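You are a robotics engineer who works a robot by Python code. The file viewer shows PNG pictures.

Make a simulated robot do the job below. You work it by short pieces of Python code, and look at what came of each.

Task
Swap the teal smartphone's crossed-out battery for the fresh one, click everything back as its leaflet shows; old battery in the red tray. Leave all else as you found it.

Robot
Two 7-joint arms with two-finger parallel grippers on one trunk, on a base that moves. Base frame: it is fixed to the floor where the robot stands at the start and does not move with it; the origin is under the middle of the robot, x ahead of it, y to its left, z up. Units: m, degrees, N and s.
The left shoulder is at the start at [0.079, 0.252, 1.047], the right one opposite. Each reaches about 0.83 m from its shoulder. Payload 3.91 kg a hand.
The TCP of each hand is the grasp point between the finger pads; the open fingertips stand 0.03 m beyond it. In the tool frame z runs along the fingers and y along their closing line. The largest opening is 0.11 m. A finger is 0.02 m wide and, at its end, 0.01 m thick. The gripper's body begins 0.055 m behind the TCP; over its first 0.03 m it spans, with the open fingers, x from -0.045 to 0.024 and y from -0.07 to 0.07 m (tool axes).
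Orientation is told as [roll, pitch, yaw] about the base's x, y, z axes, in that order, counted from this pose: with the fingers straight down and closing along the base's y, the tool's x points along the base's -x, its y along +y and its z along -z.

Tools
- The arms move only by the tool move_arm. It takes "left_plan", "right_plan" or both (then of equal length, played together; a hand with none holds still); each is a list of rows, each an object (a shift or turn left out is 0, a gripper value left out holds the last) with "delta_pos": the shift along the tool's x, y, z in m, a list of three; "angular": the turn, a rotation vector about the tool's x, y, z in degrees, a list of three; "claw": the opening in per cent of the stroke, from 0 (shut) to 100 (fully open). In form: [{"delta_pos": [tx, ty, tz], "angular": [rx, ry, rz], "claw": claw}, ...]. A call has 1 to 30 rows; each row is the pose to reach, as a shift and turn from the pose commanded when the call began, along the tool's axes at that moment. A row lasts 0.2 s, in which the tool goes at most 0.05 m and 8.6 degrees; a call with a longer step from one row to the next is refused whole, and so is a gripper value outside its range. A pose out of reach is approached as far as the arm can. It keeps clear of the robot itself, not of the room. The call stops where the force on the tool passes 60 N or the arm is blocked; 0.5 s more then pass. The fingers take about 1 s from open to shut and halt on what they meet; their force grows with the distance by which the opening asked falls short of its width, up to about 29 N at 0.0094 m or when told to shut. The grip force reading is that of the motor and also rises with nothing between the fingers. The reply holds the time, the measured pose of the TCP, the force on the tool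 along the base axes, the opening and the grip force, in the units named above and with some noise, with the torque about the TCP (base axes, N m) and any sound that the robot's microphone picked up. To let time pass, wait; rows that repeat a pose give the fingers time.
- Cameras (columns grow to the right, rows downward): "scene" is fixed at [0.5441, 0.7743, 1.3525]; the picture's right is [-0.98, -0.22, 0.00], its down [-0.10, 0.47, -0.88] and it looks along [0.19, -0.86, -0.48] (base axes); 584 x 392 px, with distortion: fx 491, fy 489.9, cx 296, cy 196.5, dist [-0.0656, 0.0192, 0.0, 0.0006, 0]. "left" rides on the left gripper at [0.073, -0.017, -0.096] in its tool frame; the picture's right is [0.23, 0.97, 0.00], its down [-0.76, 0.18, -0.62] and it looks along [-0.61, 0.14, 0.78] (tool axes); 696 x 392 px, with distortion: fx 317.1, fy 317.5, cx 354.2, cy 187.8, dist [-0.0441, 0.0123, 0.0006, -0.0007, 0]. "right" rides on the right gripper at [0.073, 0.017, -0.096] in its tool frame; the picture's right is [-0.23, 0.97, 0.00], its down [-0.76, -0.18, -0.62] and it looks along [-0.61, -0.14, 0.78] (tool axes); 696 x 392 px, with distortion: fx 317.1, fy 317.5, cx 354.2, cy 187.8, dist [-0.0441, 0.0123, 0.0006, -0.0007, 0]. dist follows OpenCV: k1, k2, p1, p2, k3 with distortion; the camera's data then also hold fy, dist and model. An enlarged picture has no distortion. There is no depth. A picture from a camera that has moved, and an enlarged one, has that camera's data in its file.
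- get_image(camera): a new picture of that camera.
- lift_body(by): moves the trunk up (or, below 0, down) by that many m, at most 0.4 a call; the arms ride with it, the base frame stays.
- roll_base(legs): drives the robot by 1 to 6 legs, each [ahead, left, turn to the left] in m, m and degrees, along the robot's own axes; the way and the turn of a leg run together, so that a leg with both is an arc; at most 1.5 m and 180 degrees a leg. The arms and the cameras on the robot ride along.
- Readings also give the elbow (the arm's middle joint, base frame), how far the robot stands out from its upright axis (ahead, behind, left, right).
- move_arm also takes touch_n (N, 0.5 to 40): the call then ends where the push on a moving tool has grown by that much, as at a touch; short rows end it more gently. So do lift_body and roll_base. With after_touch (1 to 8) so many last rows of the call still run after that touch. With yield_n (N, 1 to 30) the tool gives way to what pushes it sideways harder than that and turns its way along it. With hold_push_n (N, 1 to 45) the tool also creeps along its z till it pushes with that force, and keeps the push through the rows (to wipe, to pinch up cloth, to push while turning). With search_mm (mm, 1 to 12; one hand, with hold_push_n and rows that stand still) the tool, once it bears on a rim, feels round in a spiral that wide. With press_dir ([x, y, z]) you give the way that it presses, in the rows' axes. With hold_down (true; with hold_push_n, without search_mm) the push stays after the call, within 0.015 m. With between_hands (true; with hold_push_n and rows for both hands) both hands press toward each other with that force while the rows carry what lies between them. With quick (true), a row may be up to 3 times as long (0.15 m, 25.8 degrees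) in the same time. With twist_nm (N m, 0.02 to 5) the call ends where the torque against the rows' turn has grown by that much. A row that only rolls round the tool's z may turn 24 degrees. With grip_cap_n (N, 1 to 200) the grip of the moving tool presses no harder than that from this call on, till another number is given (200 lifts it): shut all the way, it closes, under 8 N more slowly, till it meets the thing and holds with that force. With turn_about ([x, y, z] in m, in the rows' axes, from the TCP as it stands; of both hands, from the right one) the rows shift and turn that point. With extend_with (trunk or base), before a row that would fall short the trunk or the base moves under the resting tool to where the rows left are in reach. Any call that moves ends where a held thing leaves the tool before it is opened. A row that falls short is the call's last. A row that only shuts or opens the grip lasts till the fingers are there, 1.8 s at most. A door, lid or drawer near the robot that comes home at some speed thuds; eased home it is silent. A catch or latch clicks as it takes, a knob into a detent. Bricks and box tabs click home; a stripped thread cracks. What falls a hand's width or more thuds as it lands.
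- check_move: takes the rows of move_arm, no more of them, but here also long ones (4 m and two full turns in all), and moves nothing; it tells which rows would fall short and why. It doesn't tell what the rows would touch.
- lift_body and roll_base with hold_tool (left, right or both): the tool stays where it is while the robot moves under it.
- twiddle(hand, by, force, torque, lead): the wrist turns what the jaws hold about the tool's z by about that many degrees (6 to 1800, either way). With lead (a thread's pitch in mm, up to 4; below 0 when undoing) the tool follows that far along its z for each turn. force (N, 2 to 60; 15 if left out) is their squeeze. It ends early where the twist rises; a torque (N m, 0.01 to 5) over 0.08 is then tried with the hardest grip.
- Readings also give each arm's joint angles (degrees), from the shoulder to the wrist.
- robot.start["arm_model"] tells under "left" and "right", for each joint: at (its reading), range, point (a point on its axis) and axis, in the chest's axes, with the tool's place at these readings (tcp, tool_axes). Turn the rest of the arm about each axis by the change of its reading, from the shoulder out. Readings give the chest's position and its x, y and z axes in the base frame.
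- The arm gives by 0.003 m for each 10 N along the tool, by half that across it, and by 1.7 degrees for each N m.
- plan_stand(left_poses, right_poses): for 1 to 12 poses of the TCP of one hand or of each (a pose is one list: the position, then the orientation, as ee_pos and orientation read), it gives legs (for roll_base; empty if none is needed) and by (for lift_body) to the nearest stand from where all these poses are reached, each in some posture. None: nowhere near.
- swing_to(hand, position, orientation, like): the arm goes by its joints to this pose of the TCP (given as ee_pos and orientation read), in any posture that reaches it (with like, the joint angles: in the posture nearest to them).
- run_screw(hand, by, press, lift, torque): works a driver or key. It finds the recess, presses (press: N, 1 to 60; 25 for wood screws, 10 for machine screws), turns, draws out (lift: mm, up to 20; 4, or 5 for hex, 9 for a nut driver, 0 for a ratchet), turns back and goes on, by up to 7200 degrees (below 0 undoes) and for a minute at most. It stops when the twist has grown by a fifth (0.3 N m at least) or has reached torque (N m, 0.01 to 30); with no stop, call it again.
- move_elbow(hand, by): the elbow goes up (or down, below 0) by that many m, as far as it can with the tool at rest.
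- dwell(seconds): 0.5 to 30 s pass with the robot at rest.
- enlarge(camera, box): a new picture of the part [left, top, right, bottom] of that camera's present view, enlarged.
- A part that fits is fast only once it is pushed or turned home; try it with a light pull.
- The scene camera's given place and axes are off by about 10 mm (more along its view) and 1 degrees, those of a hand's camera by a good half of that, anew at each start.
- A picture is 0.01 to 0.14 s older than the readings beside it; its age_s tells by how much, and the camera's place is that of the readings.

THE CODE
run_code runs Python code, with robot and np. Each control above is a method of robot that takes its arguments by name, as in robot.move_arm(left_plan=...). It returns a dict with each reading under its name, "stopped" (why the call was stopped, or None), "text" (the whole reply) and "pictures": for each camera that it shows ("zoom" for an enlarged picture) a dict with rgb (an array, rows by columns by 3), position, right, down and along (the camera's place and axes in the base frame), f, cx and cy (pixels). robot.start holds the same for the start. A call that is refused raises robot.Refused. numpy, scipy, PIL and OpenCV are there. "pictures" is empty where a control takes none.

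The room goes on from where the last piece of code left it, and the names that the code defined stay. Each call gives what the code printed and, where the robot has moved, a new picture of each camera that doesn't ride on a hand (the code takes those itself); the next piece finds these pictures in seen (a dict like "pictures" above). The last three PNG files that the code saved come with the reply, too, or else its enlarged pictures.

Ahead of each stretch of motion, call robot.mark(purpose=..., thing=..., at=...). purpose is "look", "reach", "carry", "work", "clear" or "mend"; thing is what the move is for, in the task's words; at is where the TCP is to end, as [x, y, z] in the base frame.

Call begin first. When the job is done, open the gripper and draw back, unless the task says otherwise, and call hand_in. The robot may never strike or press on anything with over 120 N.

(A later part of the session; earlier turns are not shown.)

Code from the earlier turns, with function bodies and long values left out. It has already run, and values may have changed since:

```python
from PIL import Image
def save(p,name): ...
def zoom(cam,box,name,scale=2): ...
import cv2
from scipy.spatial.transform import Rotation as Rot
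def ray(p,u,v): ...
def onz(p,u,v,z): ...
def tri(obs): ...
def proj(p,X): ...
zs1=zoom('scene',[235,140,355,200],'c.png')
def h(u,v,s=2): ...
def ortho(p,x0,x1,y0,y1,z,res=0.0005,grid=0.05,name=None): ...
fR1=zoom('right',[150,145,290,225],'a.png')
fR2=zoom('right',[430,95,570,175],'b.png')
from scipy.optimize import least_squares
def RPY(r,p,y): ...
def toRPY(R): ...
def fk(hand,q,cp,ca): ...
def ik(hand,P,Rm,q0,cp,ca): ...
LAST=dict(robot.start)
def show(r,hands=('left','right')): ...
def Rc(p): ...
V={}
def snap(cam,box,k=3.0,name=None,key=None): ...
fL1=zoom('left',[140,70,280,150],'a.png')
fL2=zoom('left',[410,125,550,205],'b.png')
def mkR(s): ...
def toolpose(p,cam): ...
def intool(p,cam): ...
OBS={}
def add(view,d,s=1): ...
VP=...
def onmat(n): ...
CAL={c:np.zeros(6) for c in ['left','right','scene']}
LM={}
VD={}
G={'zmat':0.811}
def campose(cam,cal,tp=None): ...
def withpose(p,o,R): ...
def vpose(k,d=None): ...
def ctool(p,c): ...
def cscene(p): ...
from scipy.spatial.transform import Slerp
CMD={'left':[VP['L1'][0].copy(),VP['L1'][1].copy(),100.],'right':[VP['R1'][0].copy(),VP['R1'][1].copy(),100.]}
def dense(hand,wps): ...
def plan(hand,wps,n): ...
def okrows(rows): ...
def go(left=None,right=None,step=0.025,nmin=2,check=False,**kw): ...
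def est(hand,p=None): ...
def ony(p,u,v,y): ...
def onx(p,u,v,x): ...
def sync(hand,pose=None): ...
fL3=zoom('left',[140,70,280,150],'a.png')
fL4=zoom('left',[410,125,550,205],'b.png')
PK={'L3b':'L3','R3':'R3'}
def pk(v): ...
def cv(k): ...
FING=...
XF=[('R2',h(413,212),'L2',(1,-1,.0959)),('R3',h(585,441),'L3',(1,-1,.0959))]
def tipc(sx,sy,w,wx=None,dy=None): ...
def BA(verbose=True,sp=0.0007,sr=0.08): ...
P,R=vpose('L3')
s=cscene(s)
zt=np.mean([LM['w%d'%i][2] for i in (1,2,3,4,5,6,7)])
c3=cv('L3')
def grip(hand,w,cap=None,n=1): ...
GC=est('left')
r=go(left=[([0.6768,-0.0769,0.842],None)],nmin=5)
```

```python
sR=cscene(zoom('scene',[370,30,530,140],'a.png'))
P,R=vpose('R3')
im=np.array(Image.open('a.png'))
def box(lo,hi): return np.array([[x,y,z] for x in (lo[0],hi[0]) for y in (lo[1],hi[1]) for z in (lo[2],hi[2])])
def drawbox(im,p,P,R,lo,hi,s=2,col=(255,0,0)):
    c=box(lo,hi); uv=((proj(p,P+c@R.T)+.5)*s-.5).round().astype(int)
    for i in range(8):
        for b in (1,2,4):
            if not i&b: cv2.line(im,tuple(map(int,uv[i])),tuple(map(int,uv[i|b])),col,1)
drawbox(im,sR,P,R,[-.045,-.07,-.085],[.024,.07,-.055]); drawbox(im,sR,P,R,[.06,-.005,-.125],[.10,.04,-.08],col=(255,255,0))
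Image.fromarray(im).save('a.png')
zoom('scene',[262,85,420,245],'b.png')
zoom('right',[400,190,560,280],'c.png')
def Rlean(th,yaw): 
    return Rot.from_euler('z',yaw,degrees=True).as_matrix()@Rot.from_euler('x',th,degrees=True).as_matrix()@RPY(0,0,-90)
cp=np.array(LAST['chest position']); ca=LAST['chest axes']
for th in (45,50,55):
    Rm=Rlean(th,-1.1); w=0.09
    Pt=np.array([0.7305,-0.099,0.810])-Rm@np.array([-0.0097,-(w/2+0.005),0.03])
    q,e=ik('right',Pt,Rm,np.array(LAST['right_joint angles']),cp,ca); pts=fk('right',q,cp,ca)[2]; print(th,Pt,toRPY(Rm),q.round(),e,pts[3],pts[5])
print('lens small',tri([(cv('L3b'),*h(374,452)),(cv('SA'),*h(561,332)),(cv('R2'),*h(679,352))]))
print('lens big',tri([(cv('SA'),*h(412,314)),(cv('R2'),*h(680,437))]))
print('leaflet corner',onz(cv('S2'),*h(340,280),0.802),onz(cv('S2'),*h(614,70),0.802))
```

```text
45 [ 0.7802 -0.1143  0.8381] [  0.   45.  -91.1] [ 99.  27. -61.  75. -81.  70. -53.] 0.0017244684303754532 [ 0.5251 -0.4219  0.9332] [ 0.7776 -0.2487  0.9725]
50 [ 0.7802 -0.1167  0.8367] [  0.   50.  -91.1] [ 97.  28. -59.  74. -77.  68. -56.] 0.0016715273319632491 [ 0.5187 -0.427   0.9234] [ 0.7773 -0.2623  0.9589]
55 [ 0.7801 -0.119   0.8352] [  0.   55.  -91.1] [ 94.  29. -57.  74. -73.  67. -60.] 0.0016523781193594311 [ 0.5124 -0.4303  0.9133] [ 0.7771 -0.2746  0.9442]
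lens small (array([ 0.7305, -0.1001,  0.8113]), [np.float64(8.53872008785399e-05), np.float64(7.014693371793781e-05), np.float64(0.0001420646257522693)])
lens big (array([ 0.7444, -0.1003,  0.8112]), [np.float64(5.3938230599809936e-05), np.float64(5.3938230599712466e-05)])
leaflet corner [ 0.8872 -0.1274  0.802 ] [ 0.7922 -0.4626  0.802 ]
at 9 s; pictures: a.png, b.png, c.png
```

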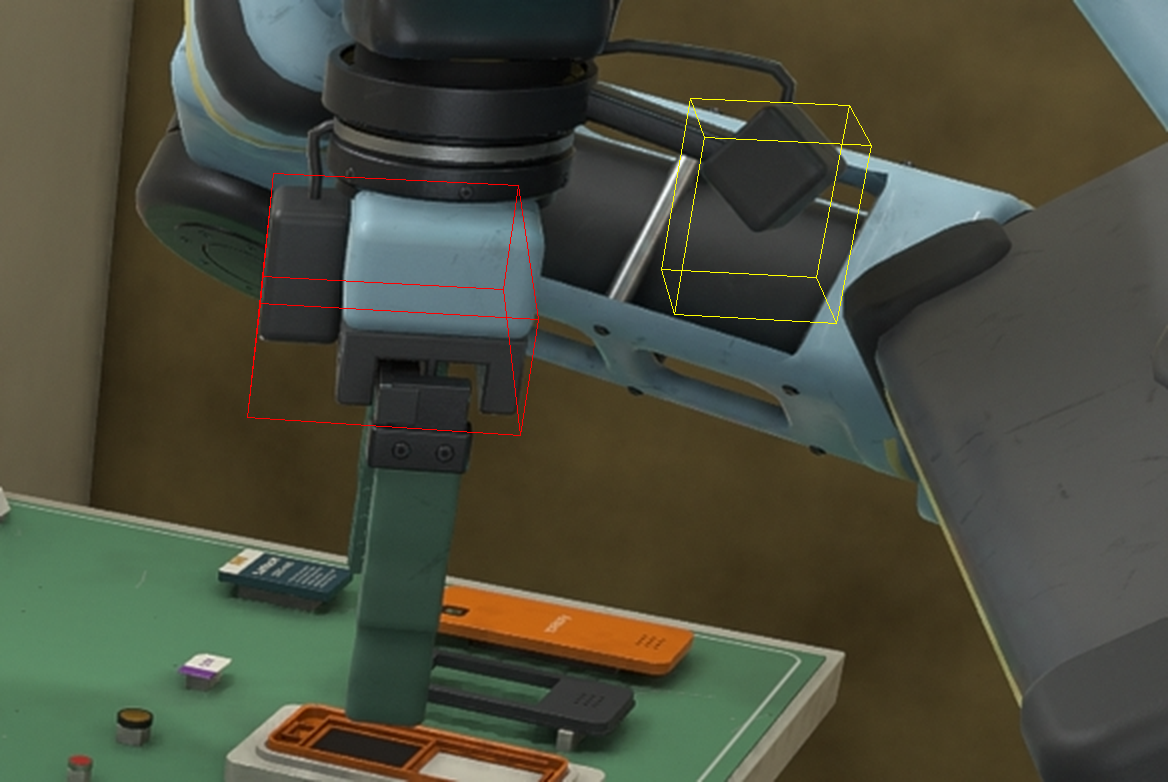

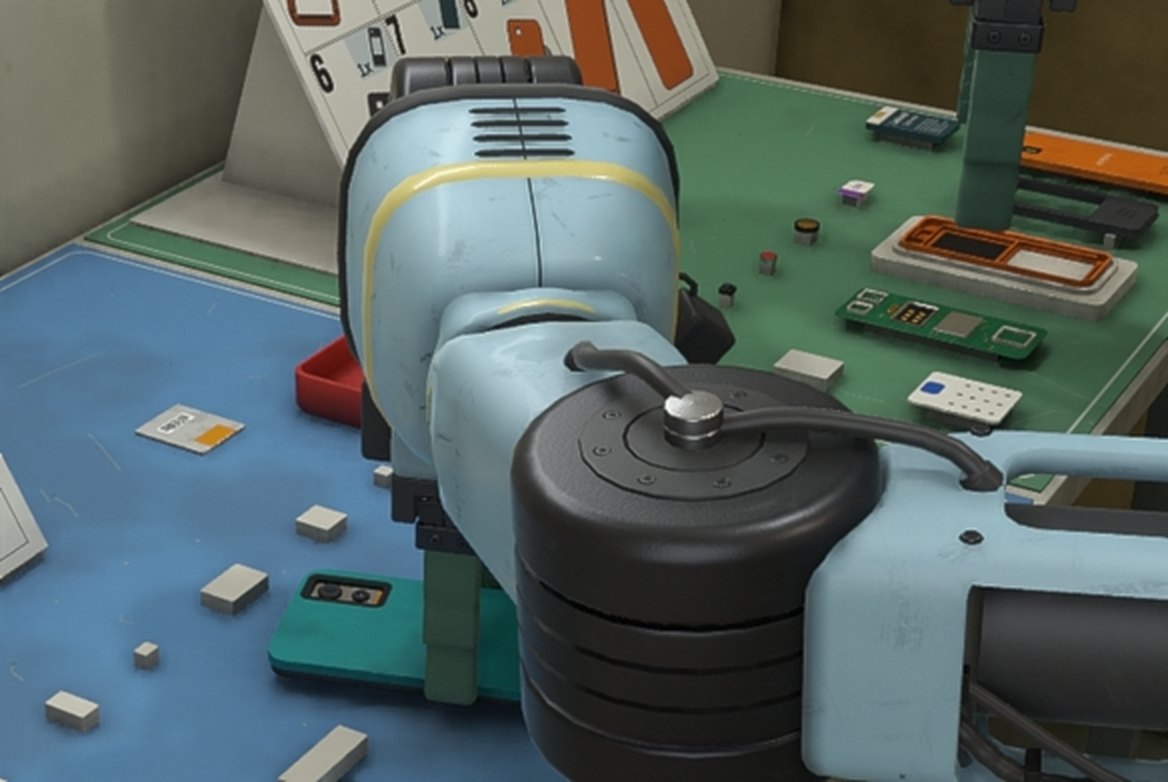

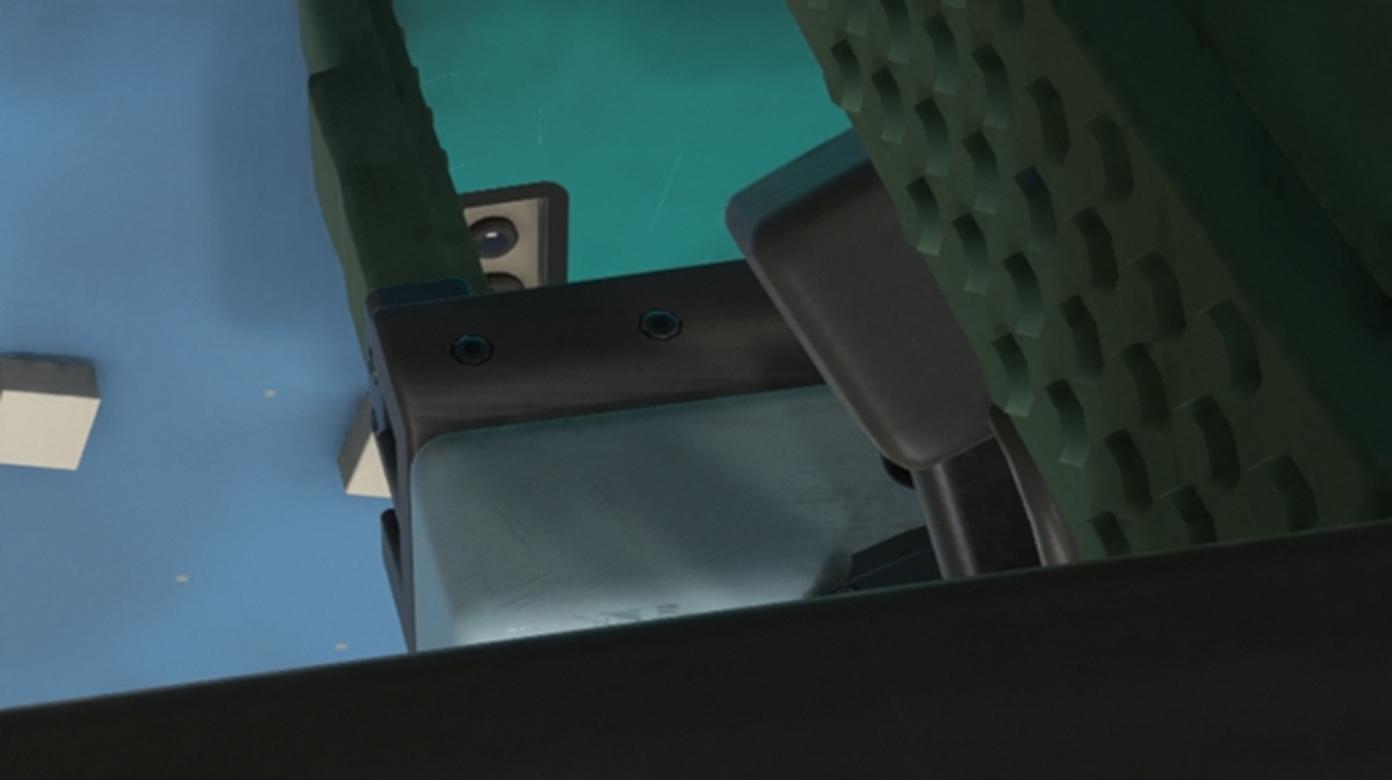

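```python
from scipy.spatial import cKDTree
def bpts(lo,hi,d=0.005):
    g=[np.linspace(a,b,max(2,int((b-a)/d)+2)) for a,b in zip(lo,hi)]; return np.stack(np.meshgrid(*g),-1).reshape(-1,3)
def cyl(r,z0,z1):
    a=np.linspace(0,2*np.pi,40); return np.array([[r*np.cos(t),r*np.sin(t),z] for t in a for z in np.arange(z0,z1+1e-6,0.006)])
def handpts(hand,w):
    s=1 if hand=='right' else -1; L=[bpts([-.025,-.056,-.105],[.025,.056,-.055]),bpts([-.046,-.035,-.105],[-.024,.035,-.06]),cyl(.037,-.14,-.10),cyl(.06,-.25,-.14),
       bpts([.062,s*.019-.027,-.125],[.10,s*.019+.027,-.083]),bpts([.03,-.015+s*.01,-.14],[.085,.015+s*.01,-.10])]
    for sg in (1,-1):
        for z0,z1,t,x in ((.008,.03,.011,.01),(-.035,.008,.016,.011),(-.056,-.035,.018,.014)):
            ys=sorted([sg*w/2,sg*(w/2+t)]); L.append(bpts([-x,ys[0],z0],[x,ys[1],z1],0.003))
    return np.vstack(L)
def clearance(left=None,right=None,wl=None,wr=None,n=25):
    W={'left':left,'right':right}; ws={'left':wl,'right':wr}; out=[]
    F={k:dense(k,W[k])[0] if W[k] else None for k in W}
    for u in np.linspace(0,1,n):
        pts={}
        for k in W:
            P,R,c=CMD[k]; w=LAST[k+'_width']
            if F[k] is not None:
                x=F[k](u); P=P+R@x[:3]; R=R@Rot.from_rotvec(x[3:6],degrees=True).as_matrix(); w=x[6]*0.0011
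            if ws[k] is not None: w=ws[k]
            pts[k]=P+handpts(k,w)@R.T
        out.append((cKDTree(pts['left']).query(pts['right'])[0].min(),pts['left'][:,2].min(),pts['right'][:,2].min()))
    out=np.array(out); print('gap mm',(out[:,0]*1000).round().astype(int),'\nlow L',out[:,1].min().round(4),'low R',out[:,2].min().round(4))
RH=Rlean(52,-1.1); wH=0.028
EDGE=lambda w: np.array([-0.0097,-(w/2+0.0055),0.03])
PHold=np.array([0.7315,-0.099,0.8113])-RH@EDGE(wH); print(PHold)
Rmid=Slerp([0,1],Rot.from_matrix([CMD['right'][1],RH]))(0.55).as_matrix()
sync('right',vpose('R3'))
wr=[([0.63,-0.255,0.965],Rmid,0.06),([PHold[0],-0.20,0.885],RH,wH),(PHold+[0,-0.006,0.016],RH,wH)]
wl=[([0.6768,-0.0769,0.8362],None)]
clearance(wl,wr,wl=0.076); go(left=wl,right=wr,check=True)
```

```text
[ 0.7507 -0.117   0.8374]
gap mm [81 68 59 56 58 62 65 71 75 80 77 76 77 75 77 76 76 73 64 56 51 46 39 30 17] 
low L 0.8062 low R 0.8271
25 every row is in reach
at 9 s; pictures: scene
```

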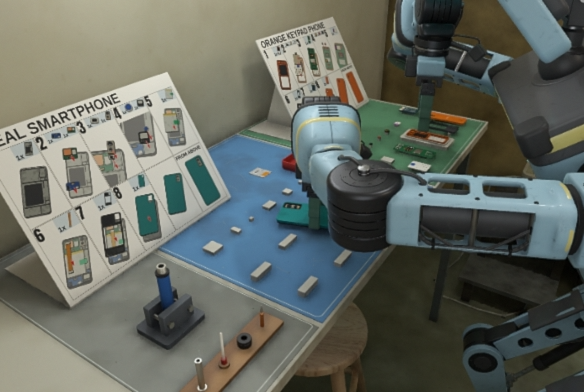

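```python
robot.mark(purpose='reach',thing='smartphone body, through the camera window',at=[float(a) for a in PHold])
r=go(left=wl,right=wr,step=0.03)
snap('right',[150,0,600,285],2,'a.png','R5'); VP['R5']=est('right',V['R5']); print(VP['R5'][0],toRPY(VP['R5'][1]))
V['S5']=dict(zoom('scene',[265,190,335,237],'b.png'),cam='scene')
snap('left',[170,0,560,250],3,'c.png','L5'); VP['L5']=est('left',V['L5']); print(VP['L5'][0])
```

```text
t 14.2 stopped: None
  left [0.6792, -0.0769, 0.8365] [0.4, 0.0, -1.1] F [-0.6, 0.0, 0.2] M [0.03, 0.04, -0.03] w 0.0761 g 19.8
  right [0.751, -0.1218, 0.8547] [0.5, 51.8, -90.8] F [-0.6, -0.7, 1.2] M [0.01, 0.0, -0.01] w 0.0277 g 0.1
  * left joints allow a turn about the tool's z of : [60.0, -280.0]
  * right joints allow a turn about the tool's z of : [280.0, -120.0]
  err left [2.4 0.  0.3] elbow [0.5667, 0.2107, 1.02]
  err right [0.3 1.2 1.3] elbow [0.5099, -0.4666, 0.9676]
[ 0.7508 -0.1223  0.855 ] [  0.4284  51.8259 -90.8053]
[ 0.6789 -0.0774  0.8371]
at 14 s; pictures: scene, a.png, b.png, c.png
```

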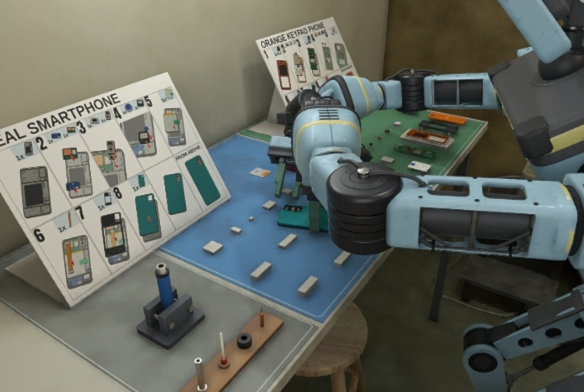

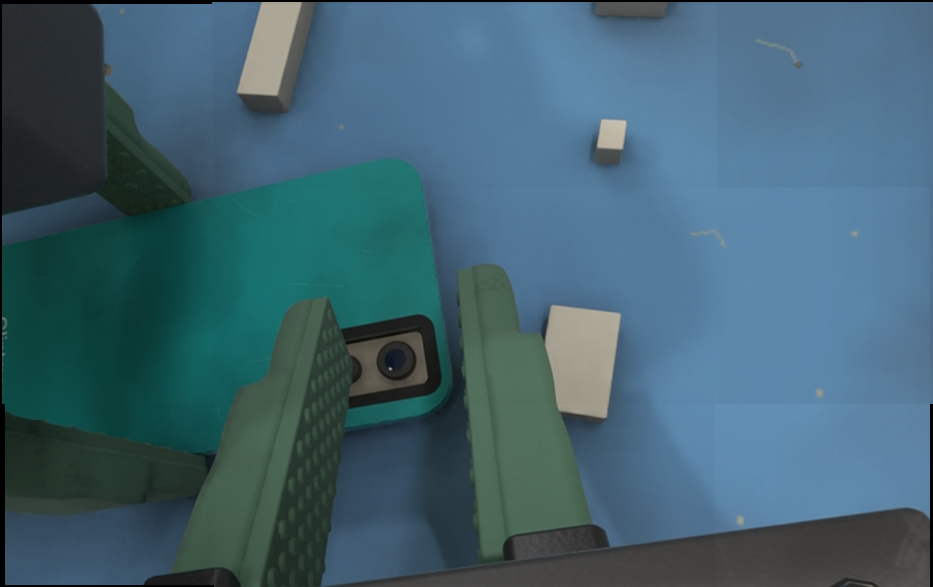

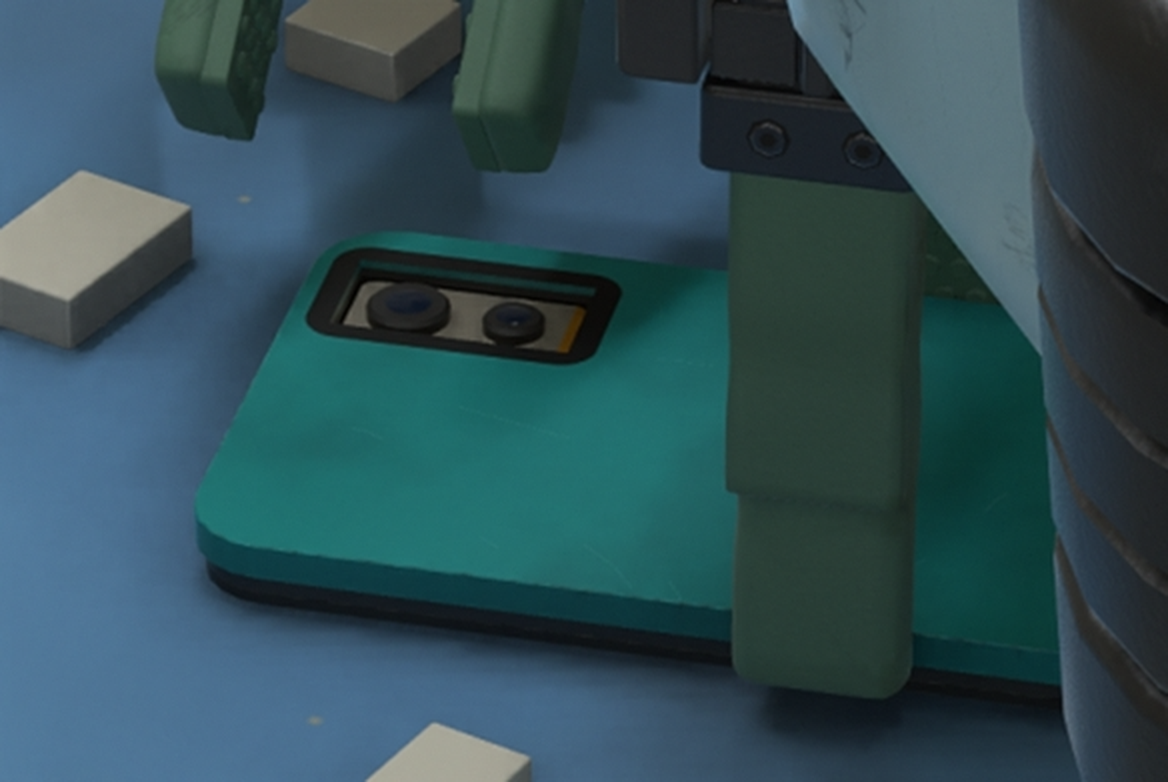

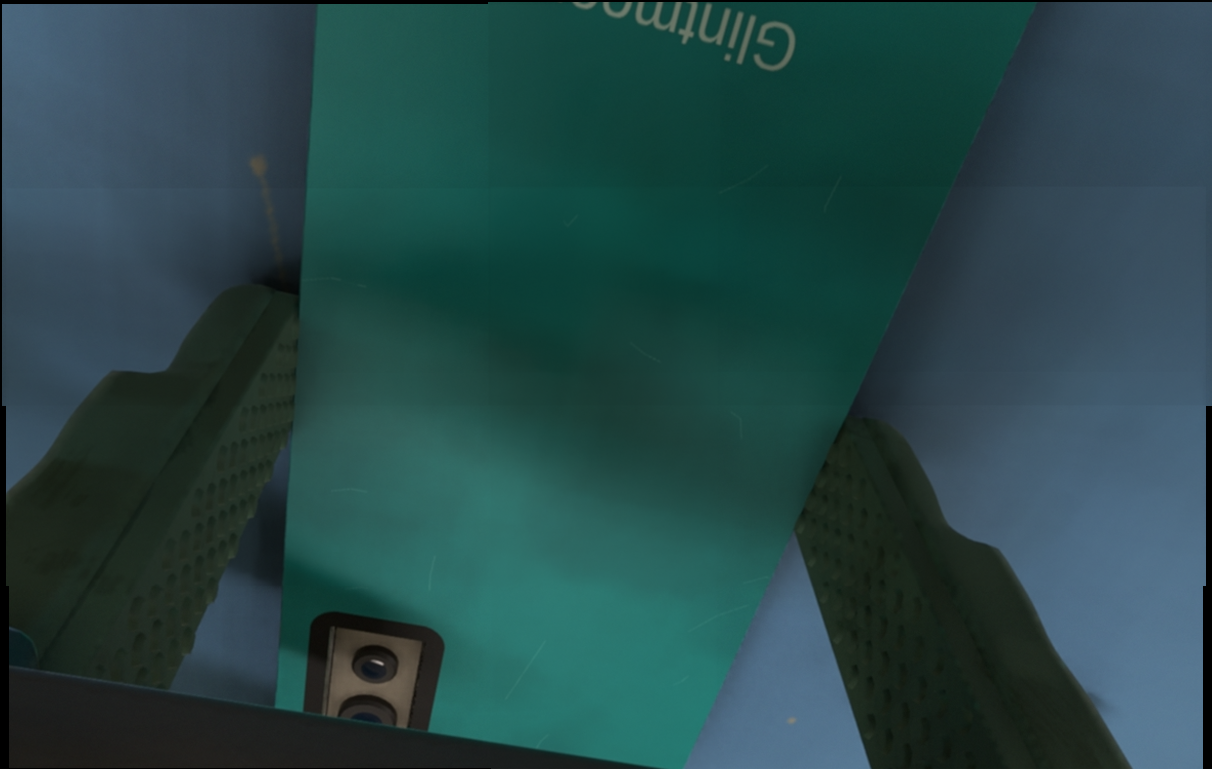

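```python
c5=cv('R5')
for n in LM:
    uv=proj(c5,LM[n])
    if 0<uv[0]<930 and 0<uv[1]<580: print(n,uv.round(1))
new={'d10':(798,64),'d11':(854,234),'d12':(819,393),'d13':(740,521)}
for n,uv in new.items():
    X=onz(c5,*uv,G['zmat']); print(n,X,'R1',proj(cv('R1'),X).round(),'zs1',((proj(cscene(zs1),X)+.5)*2-.5).round())
V['S6']=dict(zoom('scene',[215,185,312,250],'a.png'),cam='scene')
V['R5b']=dict(zoom('right',[285,120,430,222],'b.png'),cam='right'); PK['R5b']='R5'
for n,uv in new.items():
    X=onz(c5,*uv,G['zmat']); print(n,'S6',((proj(cv('S6'),X)+.5)*2-.5).round())
```

```text
d4 [ 15.6 256.5]
d5 [123.9  12.9]
s6 [78.6 27.6]
s7 [112.7 502.7]
E1 [536.  405.4]
E2 [554.2 306. ]
d8 [343.8 128.4]
d9 [539.6 475. ]
w1 [319.1 403.7]
w2 [313.3 347.5]
w3 [422.3 327.7]
w4 [430.6 383.5]
w5 [290.  285.2]
w6 [342.9 287.7]
w7 [276.2 358.4]
d10 [ 0.8686 -0.0355  0.8022] R1 [754. 684.] zs1 [-106.  890.]
d11 [ 0.8674 -0.0884  0.8022] R1 [652. 696.] zs1 [-19. 764.]
d12 [ 0.8473 -0.1277  0.8022] R1 [576. 683.] zs1 [121. 687.]
d13 [ 0.821  -0.1551  0.8022] R1 [519. 659.] zs1 [265. 640.]
d10 S6 [112. 434.]
d11 S6 [219. 279.]
d12 S6 [391. 184.]
d13 S6 [570. 127.]
at 14 s; pictures: a.png, b.png
```

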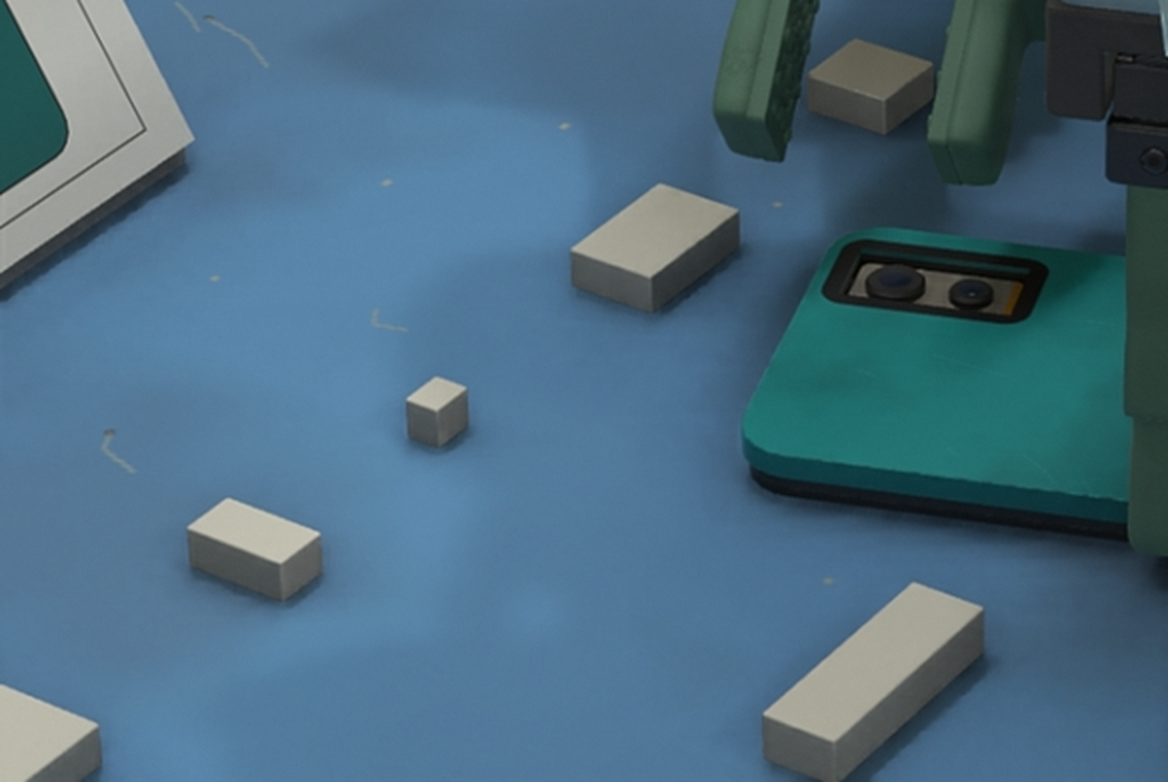

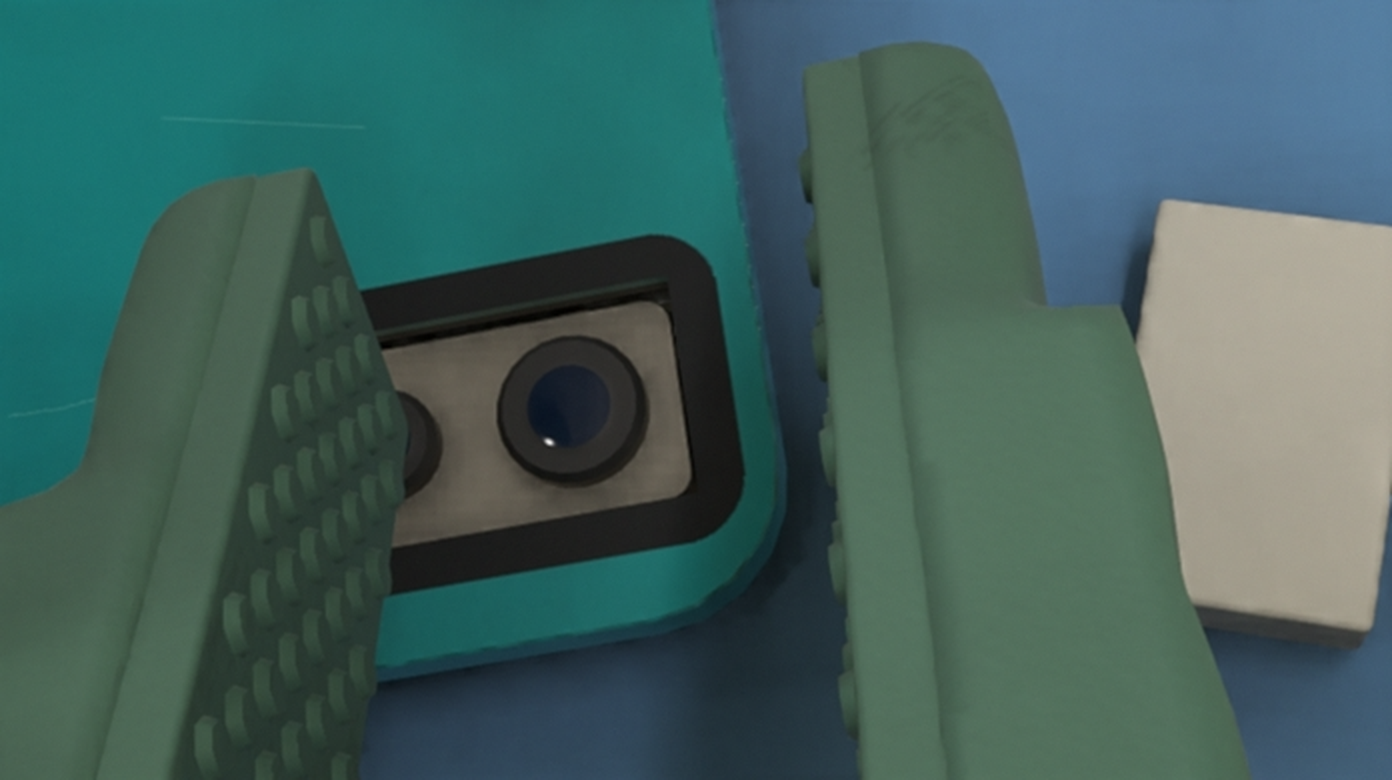

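```python
add('R5',dict(new,d5=(122,11),d8=(341,127),E3=(621,314),F4=(237,94),F1=(279,95)))
add('R5b',{'E2':(1162,199),'E4':(1372,631),'v3':(668,281),'vL':(568,405)},2)
add('S6',{'d10':(110,432),'d11':(215,279),'d12':(387,183),'d13':(565,126),'d8':(828,581),'d9':(777,204),'E1':(739,209),'E2':(652,278),'E3':(571,252),'E4':(660,183),'F4':(984,608),'F1':(914,582),'F2':(763,713),'F3':(835,741)},2)
add('R1',{'d13':(519,661)})
add('S5',{'v3':(335,323),'vL':(408,304),'d8':(315,720),'d9':(244,199)},2)
add('L5',{'s7':(258,164),'d8':(791,720)})
FING['right']+=[(V['R5b'],h(313,166),(1,-1,.0277)),(V['R5b'],h(803,67),(1,1,.0277)),(V['R5b'],h(410,430),(-1,-1,.0277))]
XF+=[('S5',h(472,170),'R5',(-1,-1,.0277)),('S5',h(253,142),'R5',(-1,1,.0277))]
BA()
P,R=vpose('R5'); print(P,toRPY(R)); print('edge',P+R@EDGE(wH)); print(LM['v3'],LM['w3'],LM['vL']); 
for n in ['F1','F4','A1','A2','A3','A4','C1','C2','C3','C4']: print(n,LM.get(n))
```

```text
left [0.51 0.01 0.02] [-7.4  2.4  1.5] sd [0.12 0.1  0.04] [0.3 0.3 0.2]
right [ 0.15  0.08 -0.3 ] [1.6 5.  3. ] sd [0.08 0.07 0.04] [0.2 0.2 0.2]
scene [-1.15 -0.11  0.07] [ -6.9 -10.5  -1.6] sd [0.09 0.09 0.06] [1.6 1.7 1.9]
L1 [ 0.05 -0.01  0.01] [0.4 0.6 0.1]
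L2 [-0.04  0.    0.  ] [-0.4  0.   0.9]
L3 [-0.    0.01  0.01] [-0.4  0.  -0.9]
L5 [ 0.01 -0.   -0.01] [-0.8  0.4  0.2]
R0 [ 0.    0.02 -0.  ] [ 0.1 -0.3 -0.4]
R1 [-0.    0.03 -0.03] [ 0.1 -0.1  0.4]
R2 [-0.01 -0.02 -0.02] [ 0.2 -0.1 -0. ]
R3 [ 0.02  0.   -0.02] [ 0.2  0.  -0.1]
R5 [-0.03 -0.03  0.05] [ 0.6 -0.6 -0.1]
{'zmat': np.float64(0.8019040298000004), 'wx': np.float64(0.00970400508573131), 'dy': np.float64(0.0007181851286800322)} [0.     0.0001 0.0004] rms 0.545894793339017
bad [(('L1', 'A2'), array([-0.4,  2.8])), (('R1', 'A2'), array([ 0.3, -2.8]))]
fing [-0.6 -0.3  1.1  0.4 -0.3 -1.3  0.3  1.2 -0.   0.6  0.3  0.2 -0.8 -1.  -0.9 -0.7 -1.  -0.6  1.1 -0.4  0.7  0.   1.   2.2  0.9 -0.1 -1.   0.6 -1.5 -0.3  0.5
 -0.6  0.1  0.2  0.2  0.1 -0.4  0.1]
[ 0.7514 -0.1229  0.8549] [  0.4783  51.7922 -90.7177]
edge [ 0.7323 -0.1049  0.8286]
[ 0.753  -0.0927  0.8113] [ 0.7525 -0.0926  0.8113] [ 0.7445 -0.1001  0.8109]
F1 [ 0.7208 -0.0091  0.8104]
F4 [ 0.7075 -0.0046  0.8103]
A1 [0.597  0.0252 0.8105]
A2 [0.6124 0.0664 0.8107]
A3 [0.6251 0.0619 0.8107]
A4 [0.6099 0.0204 0.8104]
C1 [0.6445 0.117  0.8133]
C2 [0.6588 0.1584 0.8139]
C3 [0.6712 0.1541 0.8141]
C4 [0.6562 0.1128 0.8136]
at 14 s; pictures: none, as the robot has not moved
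```

```python
sync('right',vpose('R5'))
T=P+np.array([0.7315,-0.0992,0.811])-(P+R@EDGE(wH))
robot.mark(purpose='work',thing='hold the smartphone body down through the camera window',at=[float(a) for a in T])
r=go(right=[(T+[0,0,0.006],None),(T+[0,0,-0.003],None)],step=0.003,touch_n=3)
print(r['text'][:200])
P,R=est('right'); print('edge',P+R@EDGE(wH))
zoom('scene',[265,190,335,237],'a.png'); zoom('left',[255,160,400,242],'b.png'); zoom('right',[285,120,430,222],'c.png');
```

```text
t 16.4 stopped: stopped in row 8 (right hand): the force on the tool changed by as much as was asked; the commanded pose now lies on the row's line, as far along as the tool got
  right [0.7501, -0.1162, 0.8381] [0.3, 52.0, -90.9] F [-0.5, -0.3, 0.7] M [0.02, 0.01, -0.02] w 0.0277 g 0.1
  * right joints allow a turn about the tool's z of : [280.0, -120.0]
  * stopped in row 8 (right hand) : the force on the tool changed by as much as was asked; the commanded pose now lies on the row's line, as far along as the tool got
  err right [-0.4  0.9  3.8] elbow [0.5105, -0.4636, 0.9589]
time: 16.4
left_ee_pos: [0.6791, -0.0769, 0.8365]
left_orientation: [0.4, 0.0, -1.1]
left_contact_force: [0.3, -0.4, -0.6]
left_moment: [-0.01, -0.01, 0.02]
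left_width: 0.0761
left_finger_force: 20.0

edge [ 0.7307 -0.0984  0.8117]
at 16 s; pictures: scene, a.png, b.png, c.png
```

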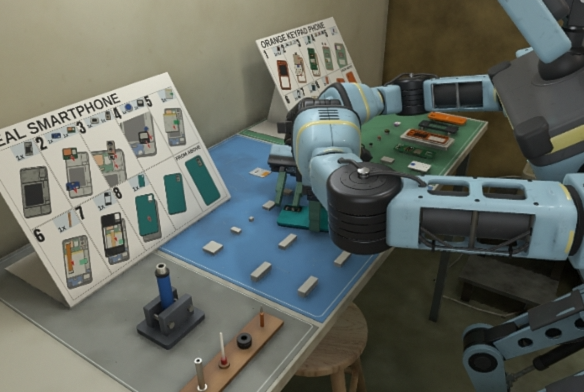

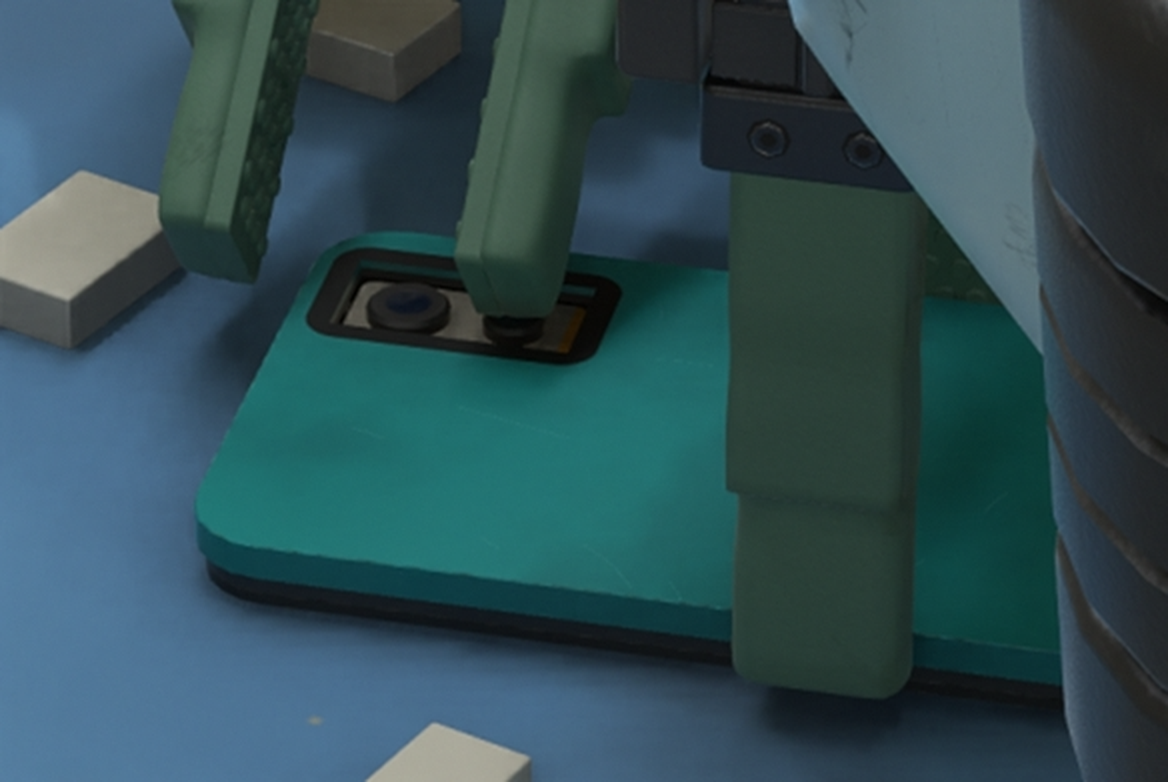

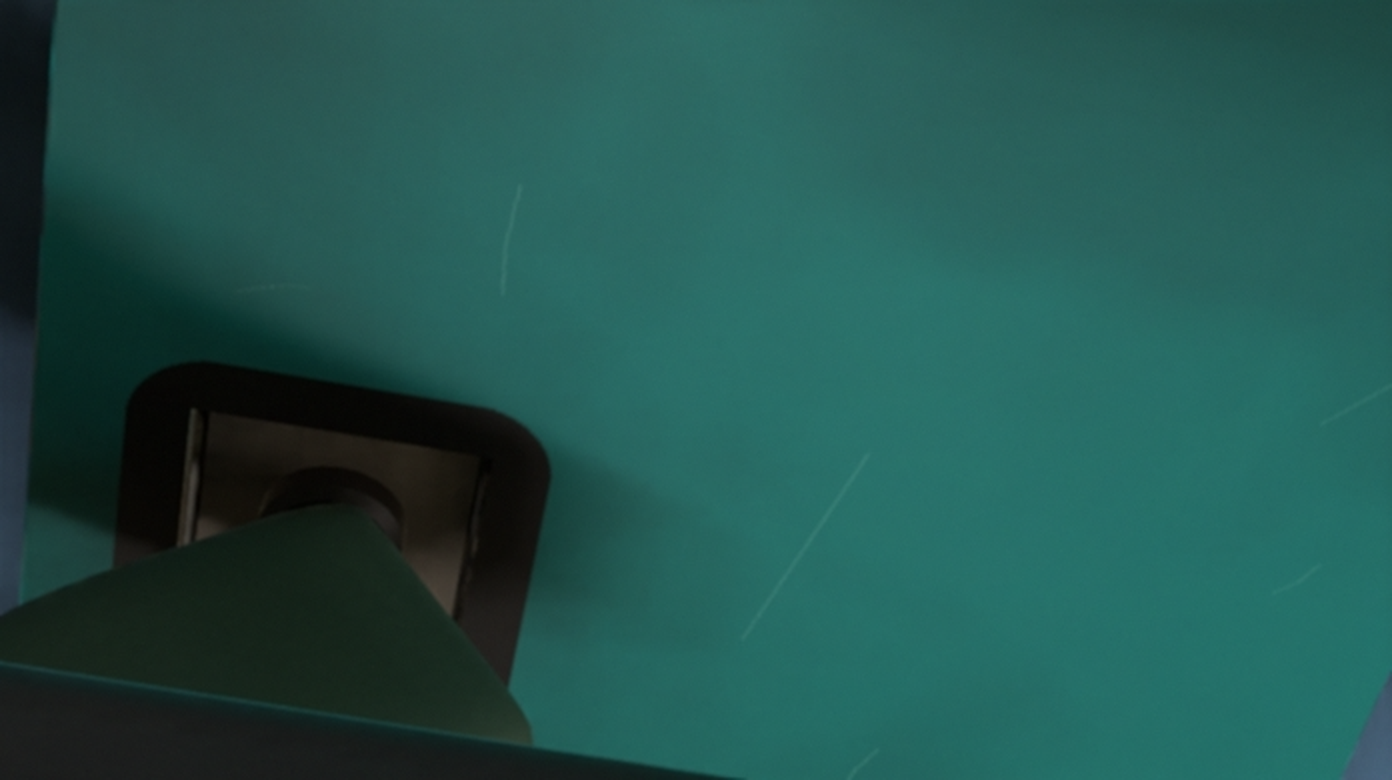

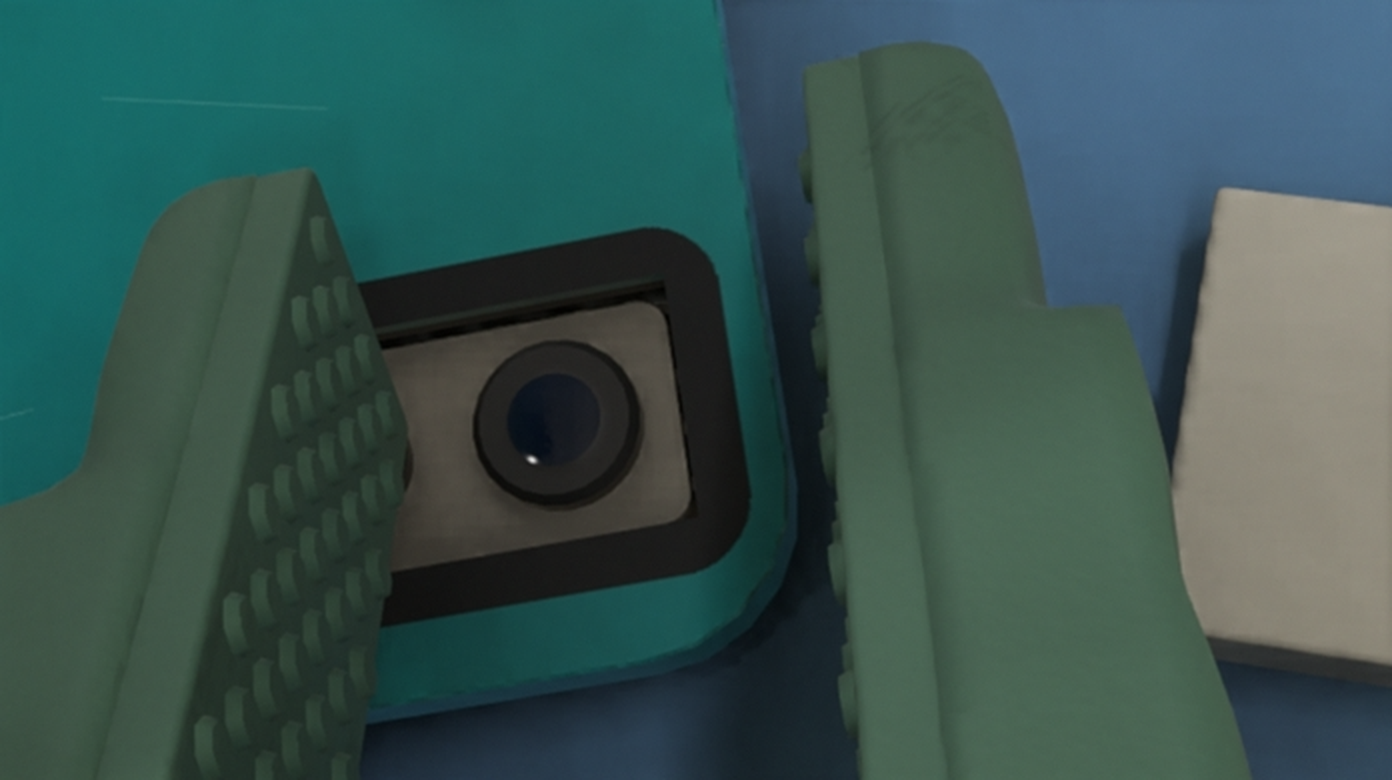

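```python
def press(hand,F,n=4,**kw):
    d=CMD[hand][1].T@np.array([0,0,-1.])
    r=robot.move_arm(**{hand+'_plan':[{'delta_pos':[0,0,0]}]*n},hold_push_n=F,press_dir=[float(a) for a in d],**kw); show(r); return r
def rel(hand,d): return CMD[hand][0]+np.array(d,float)
r=press('right',16,hold_down=True)
robot.mark(purpose='work',thing='back cover',at=[0.678,-0.077,0.842])
r=go(left=[(rel('left',[0,0,0.0055]),None)],nmin=6); show(r,['right'])
zoom('scene',[265,190,335,237],'a.png'); zoom('left',[255,160,400,242],'b.png'); zoom('right',[100,60,430,250],'c.png');
```

```text
t 17.3 stopped: None
  left [0.6791, -0.0769, 0.8365] [0.5, 0.0, -1.1] F [2.5, -1.1, -0.6] M [0.04, 0.04, 0.01] w 0.0761 g 19.8
  right [0.7507, -0.1158, 0.8358] [-0.3, 52.9, -91.3] F [-0.3, -0.3, 13.9] M [0.27, 0.27, -0.03] w 0.0274 g 0.1
  * left_mean force : [1.62, -0.54, -0.96]
  * right_mean force : [0.08, 0.07, 10.35]
  * right_still pressing with : 16
  * right joints allow a turn about the tool's z of : [280.0, -120.0]
t 19.2 stopped: None
  left [0.6781, -0.0767, 0.8434] [0.4, -0.1, -1.1] F [0.1, -0.1, -0.4] M [0.01, -0.02, -0.02] w 0.0761 g 19.6
  * right_still pressing with : 16
  * left joints allow a turn about the tool's z of : [60.0, -280.0]
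  * heard : pop
  err left [1.3 0.2 1.7] elbow [0.5718, 0.2101, 1.0236]
t 19.2 stopped: None
  right [0.7506, -0.1162, 0.8357] [-0.3, 53.1, -91.6] F [-0.4, 0.1, 16.0] M [0.25, 0.22, 0.03] w 0.0276 g 0.3
  * right_still pressing with : 16
  * left joints allow a turn about the tool's z of : [60.0, -280.0]
  * heard : pop
at 19 s; pictures: scene, a.png, b.png, c.png
```

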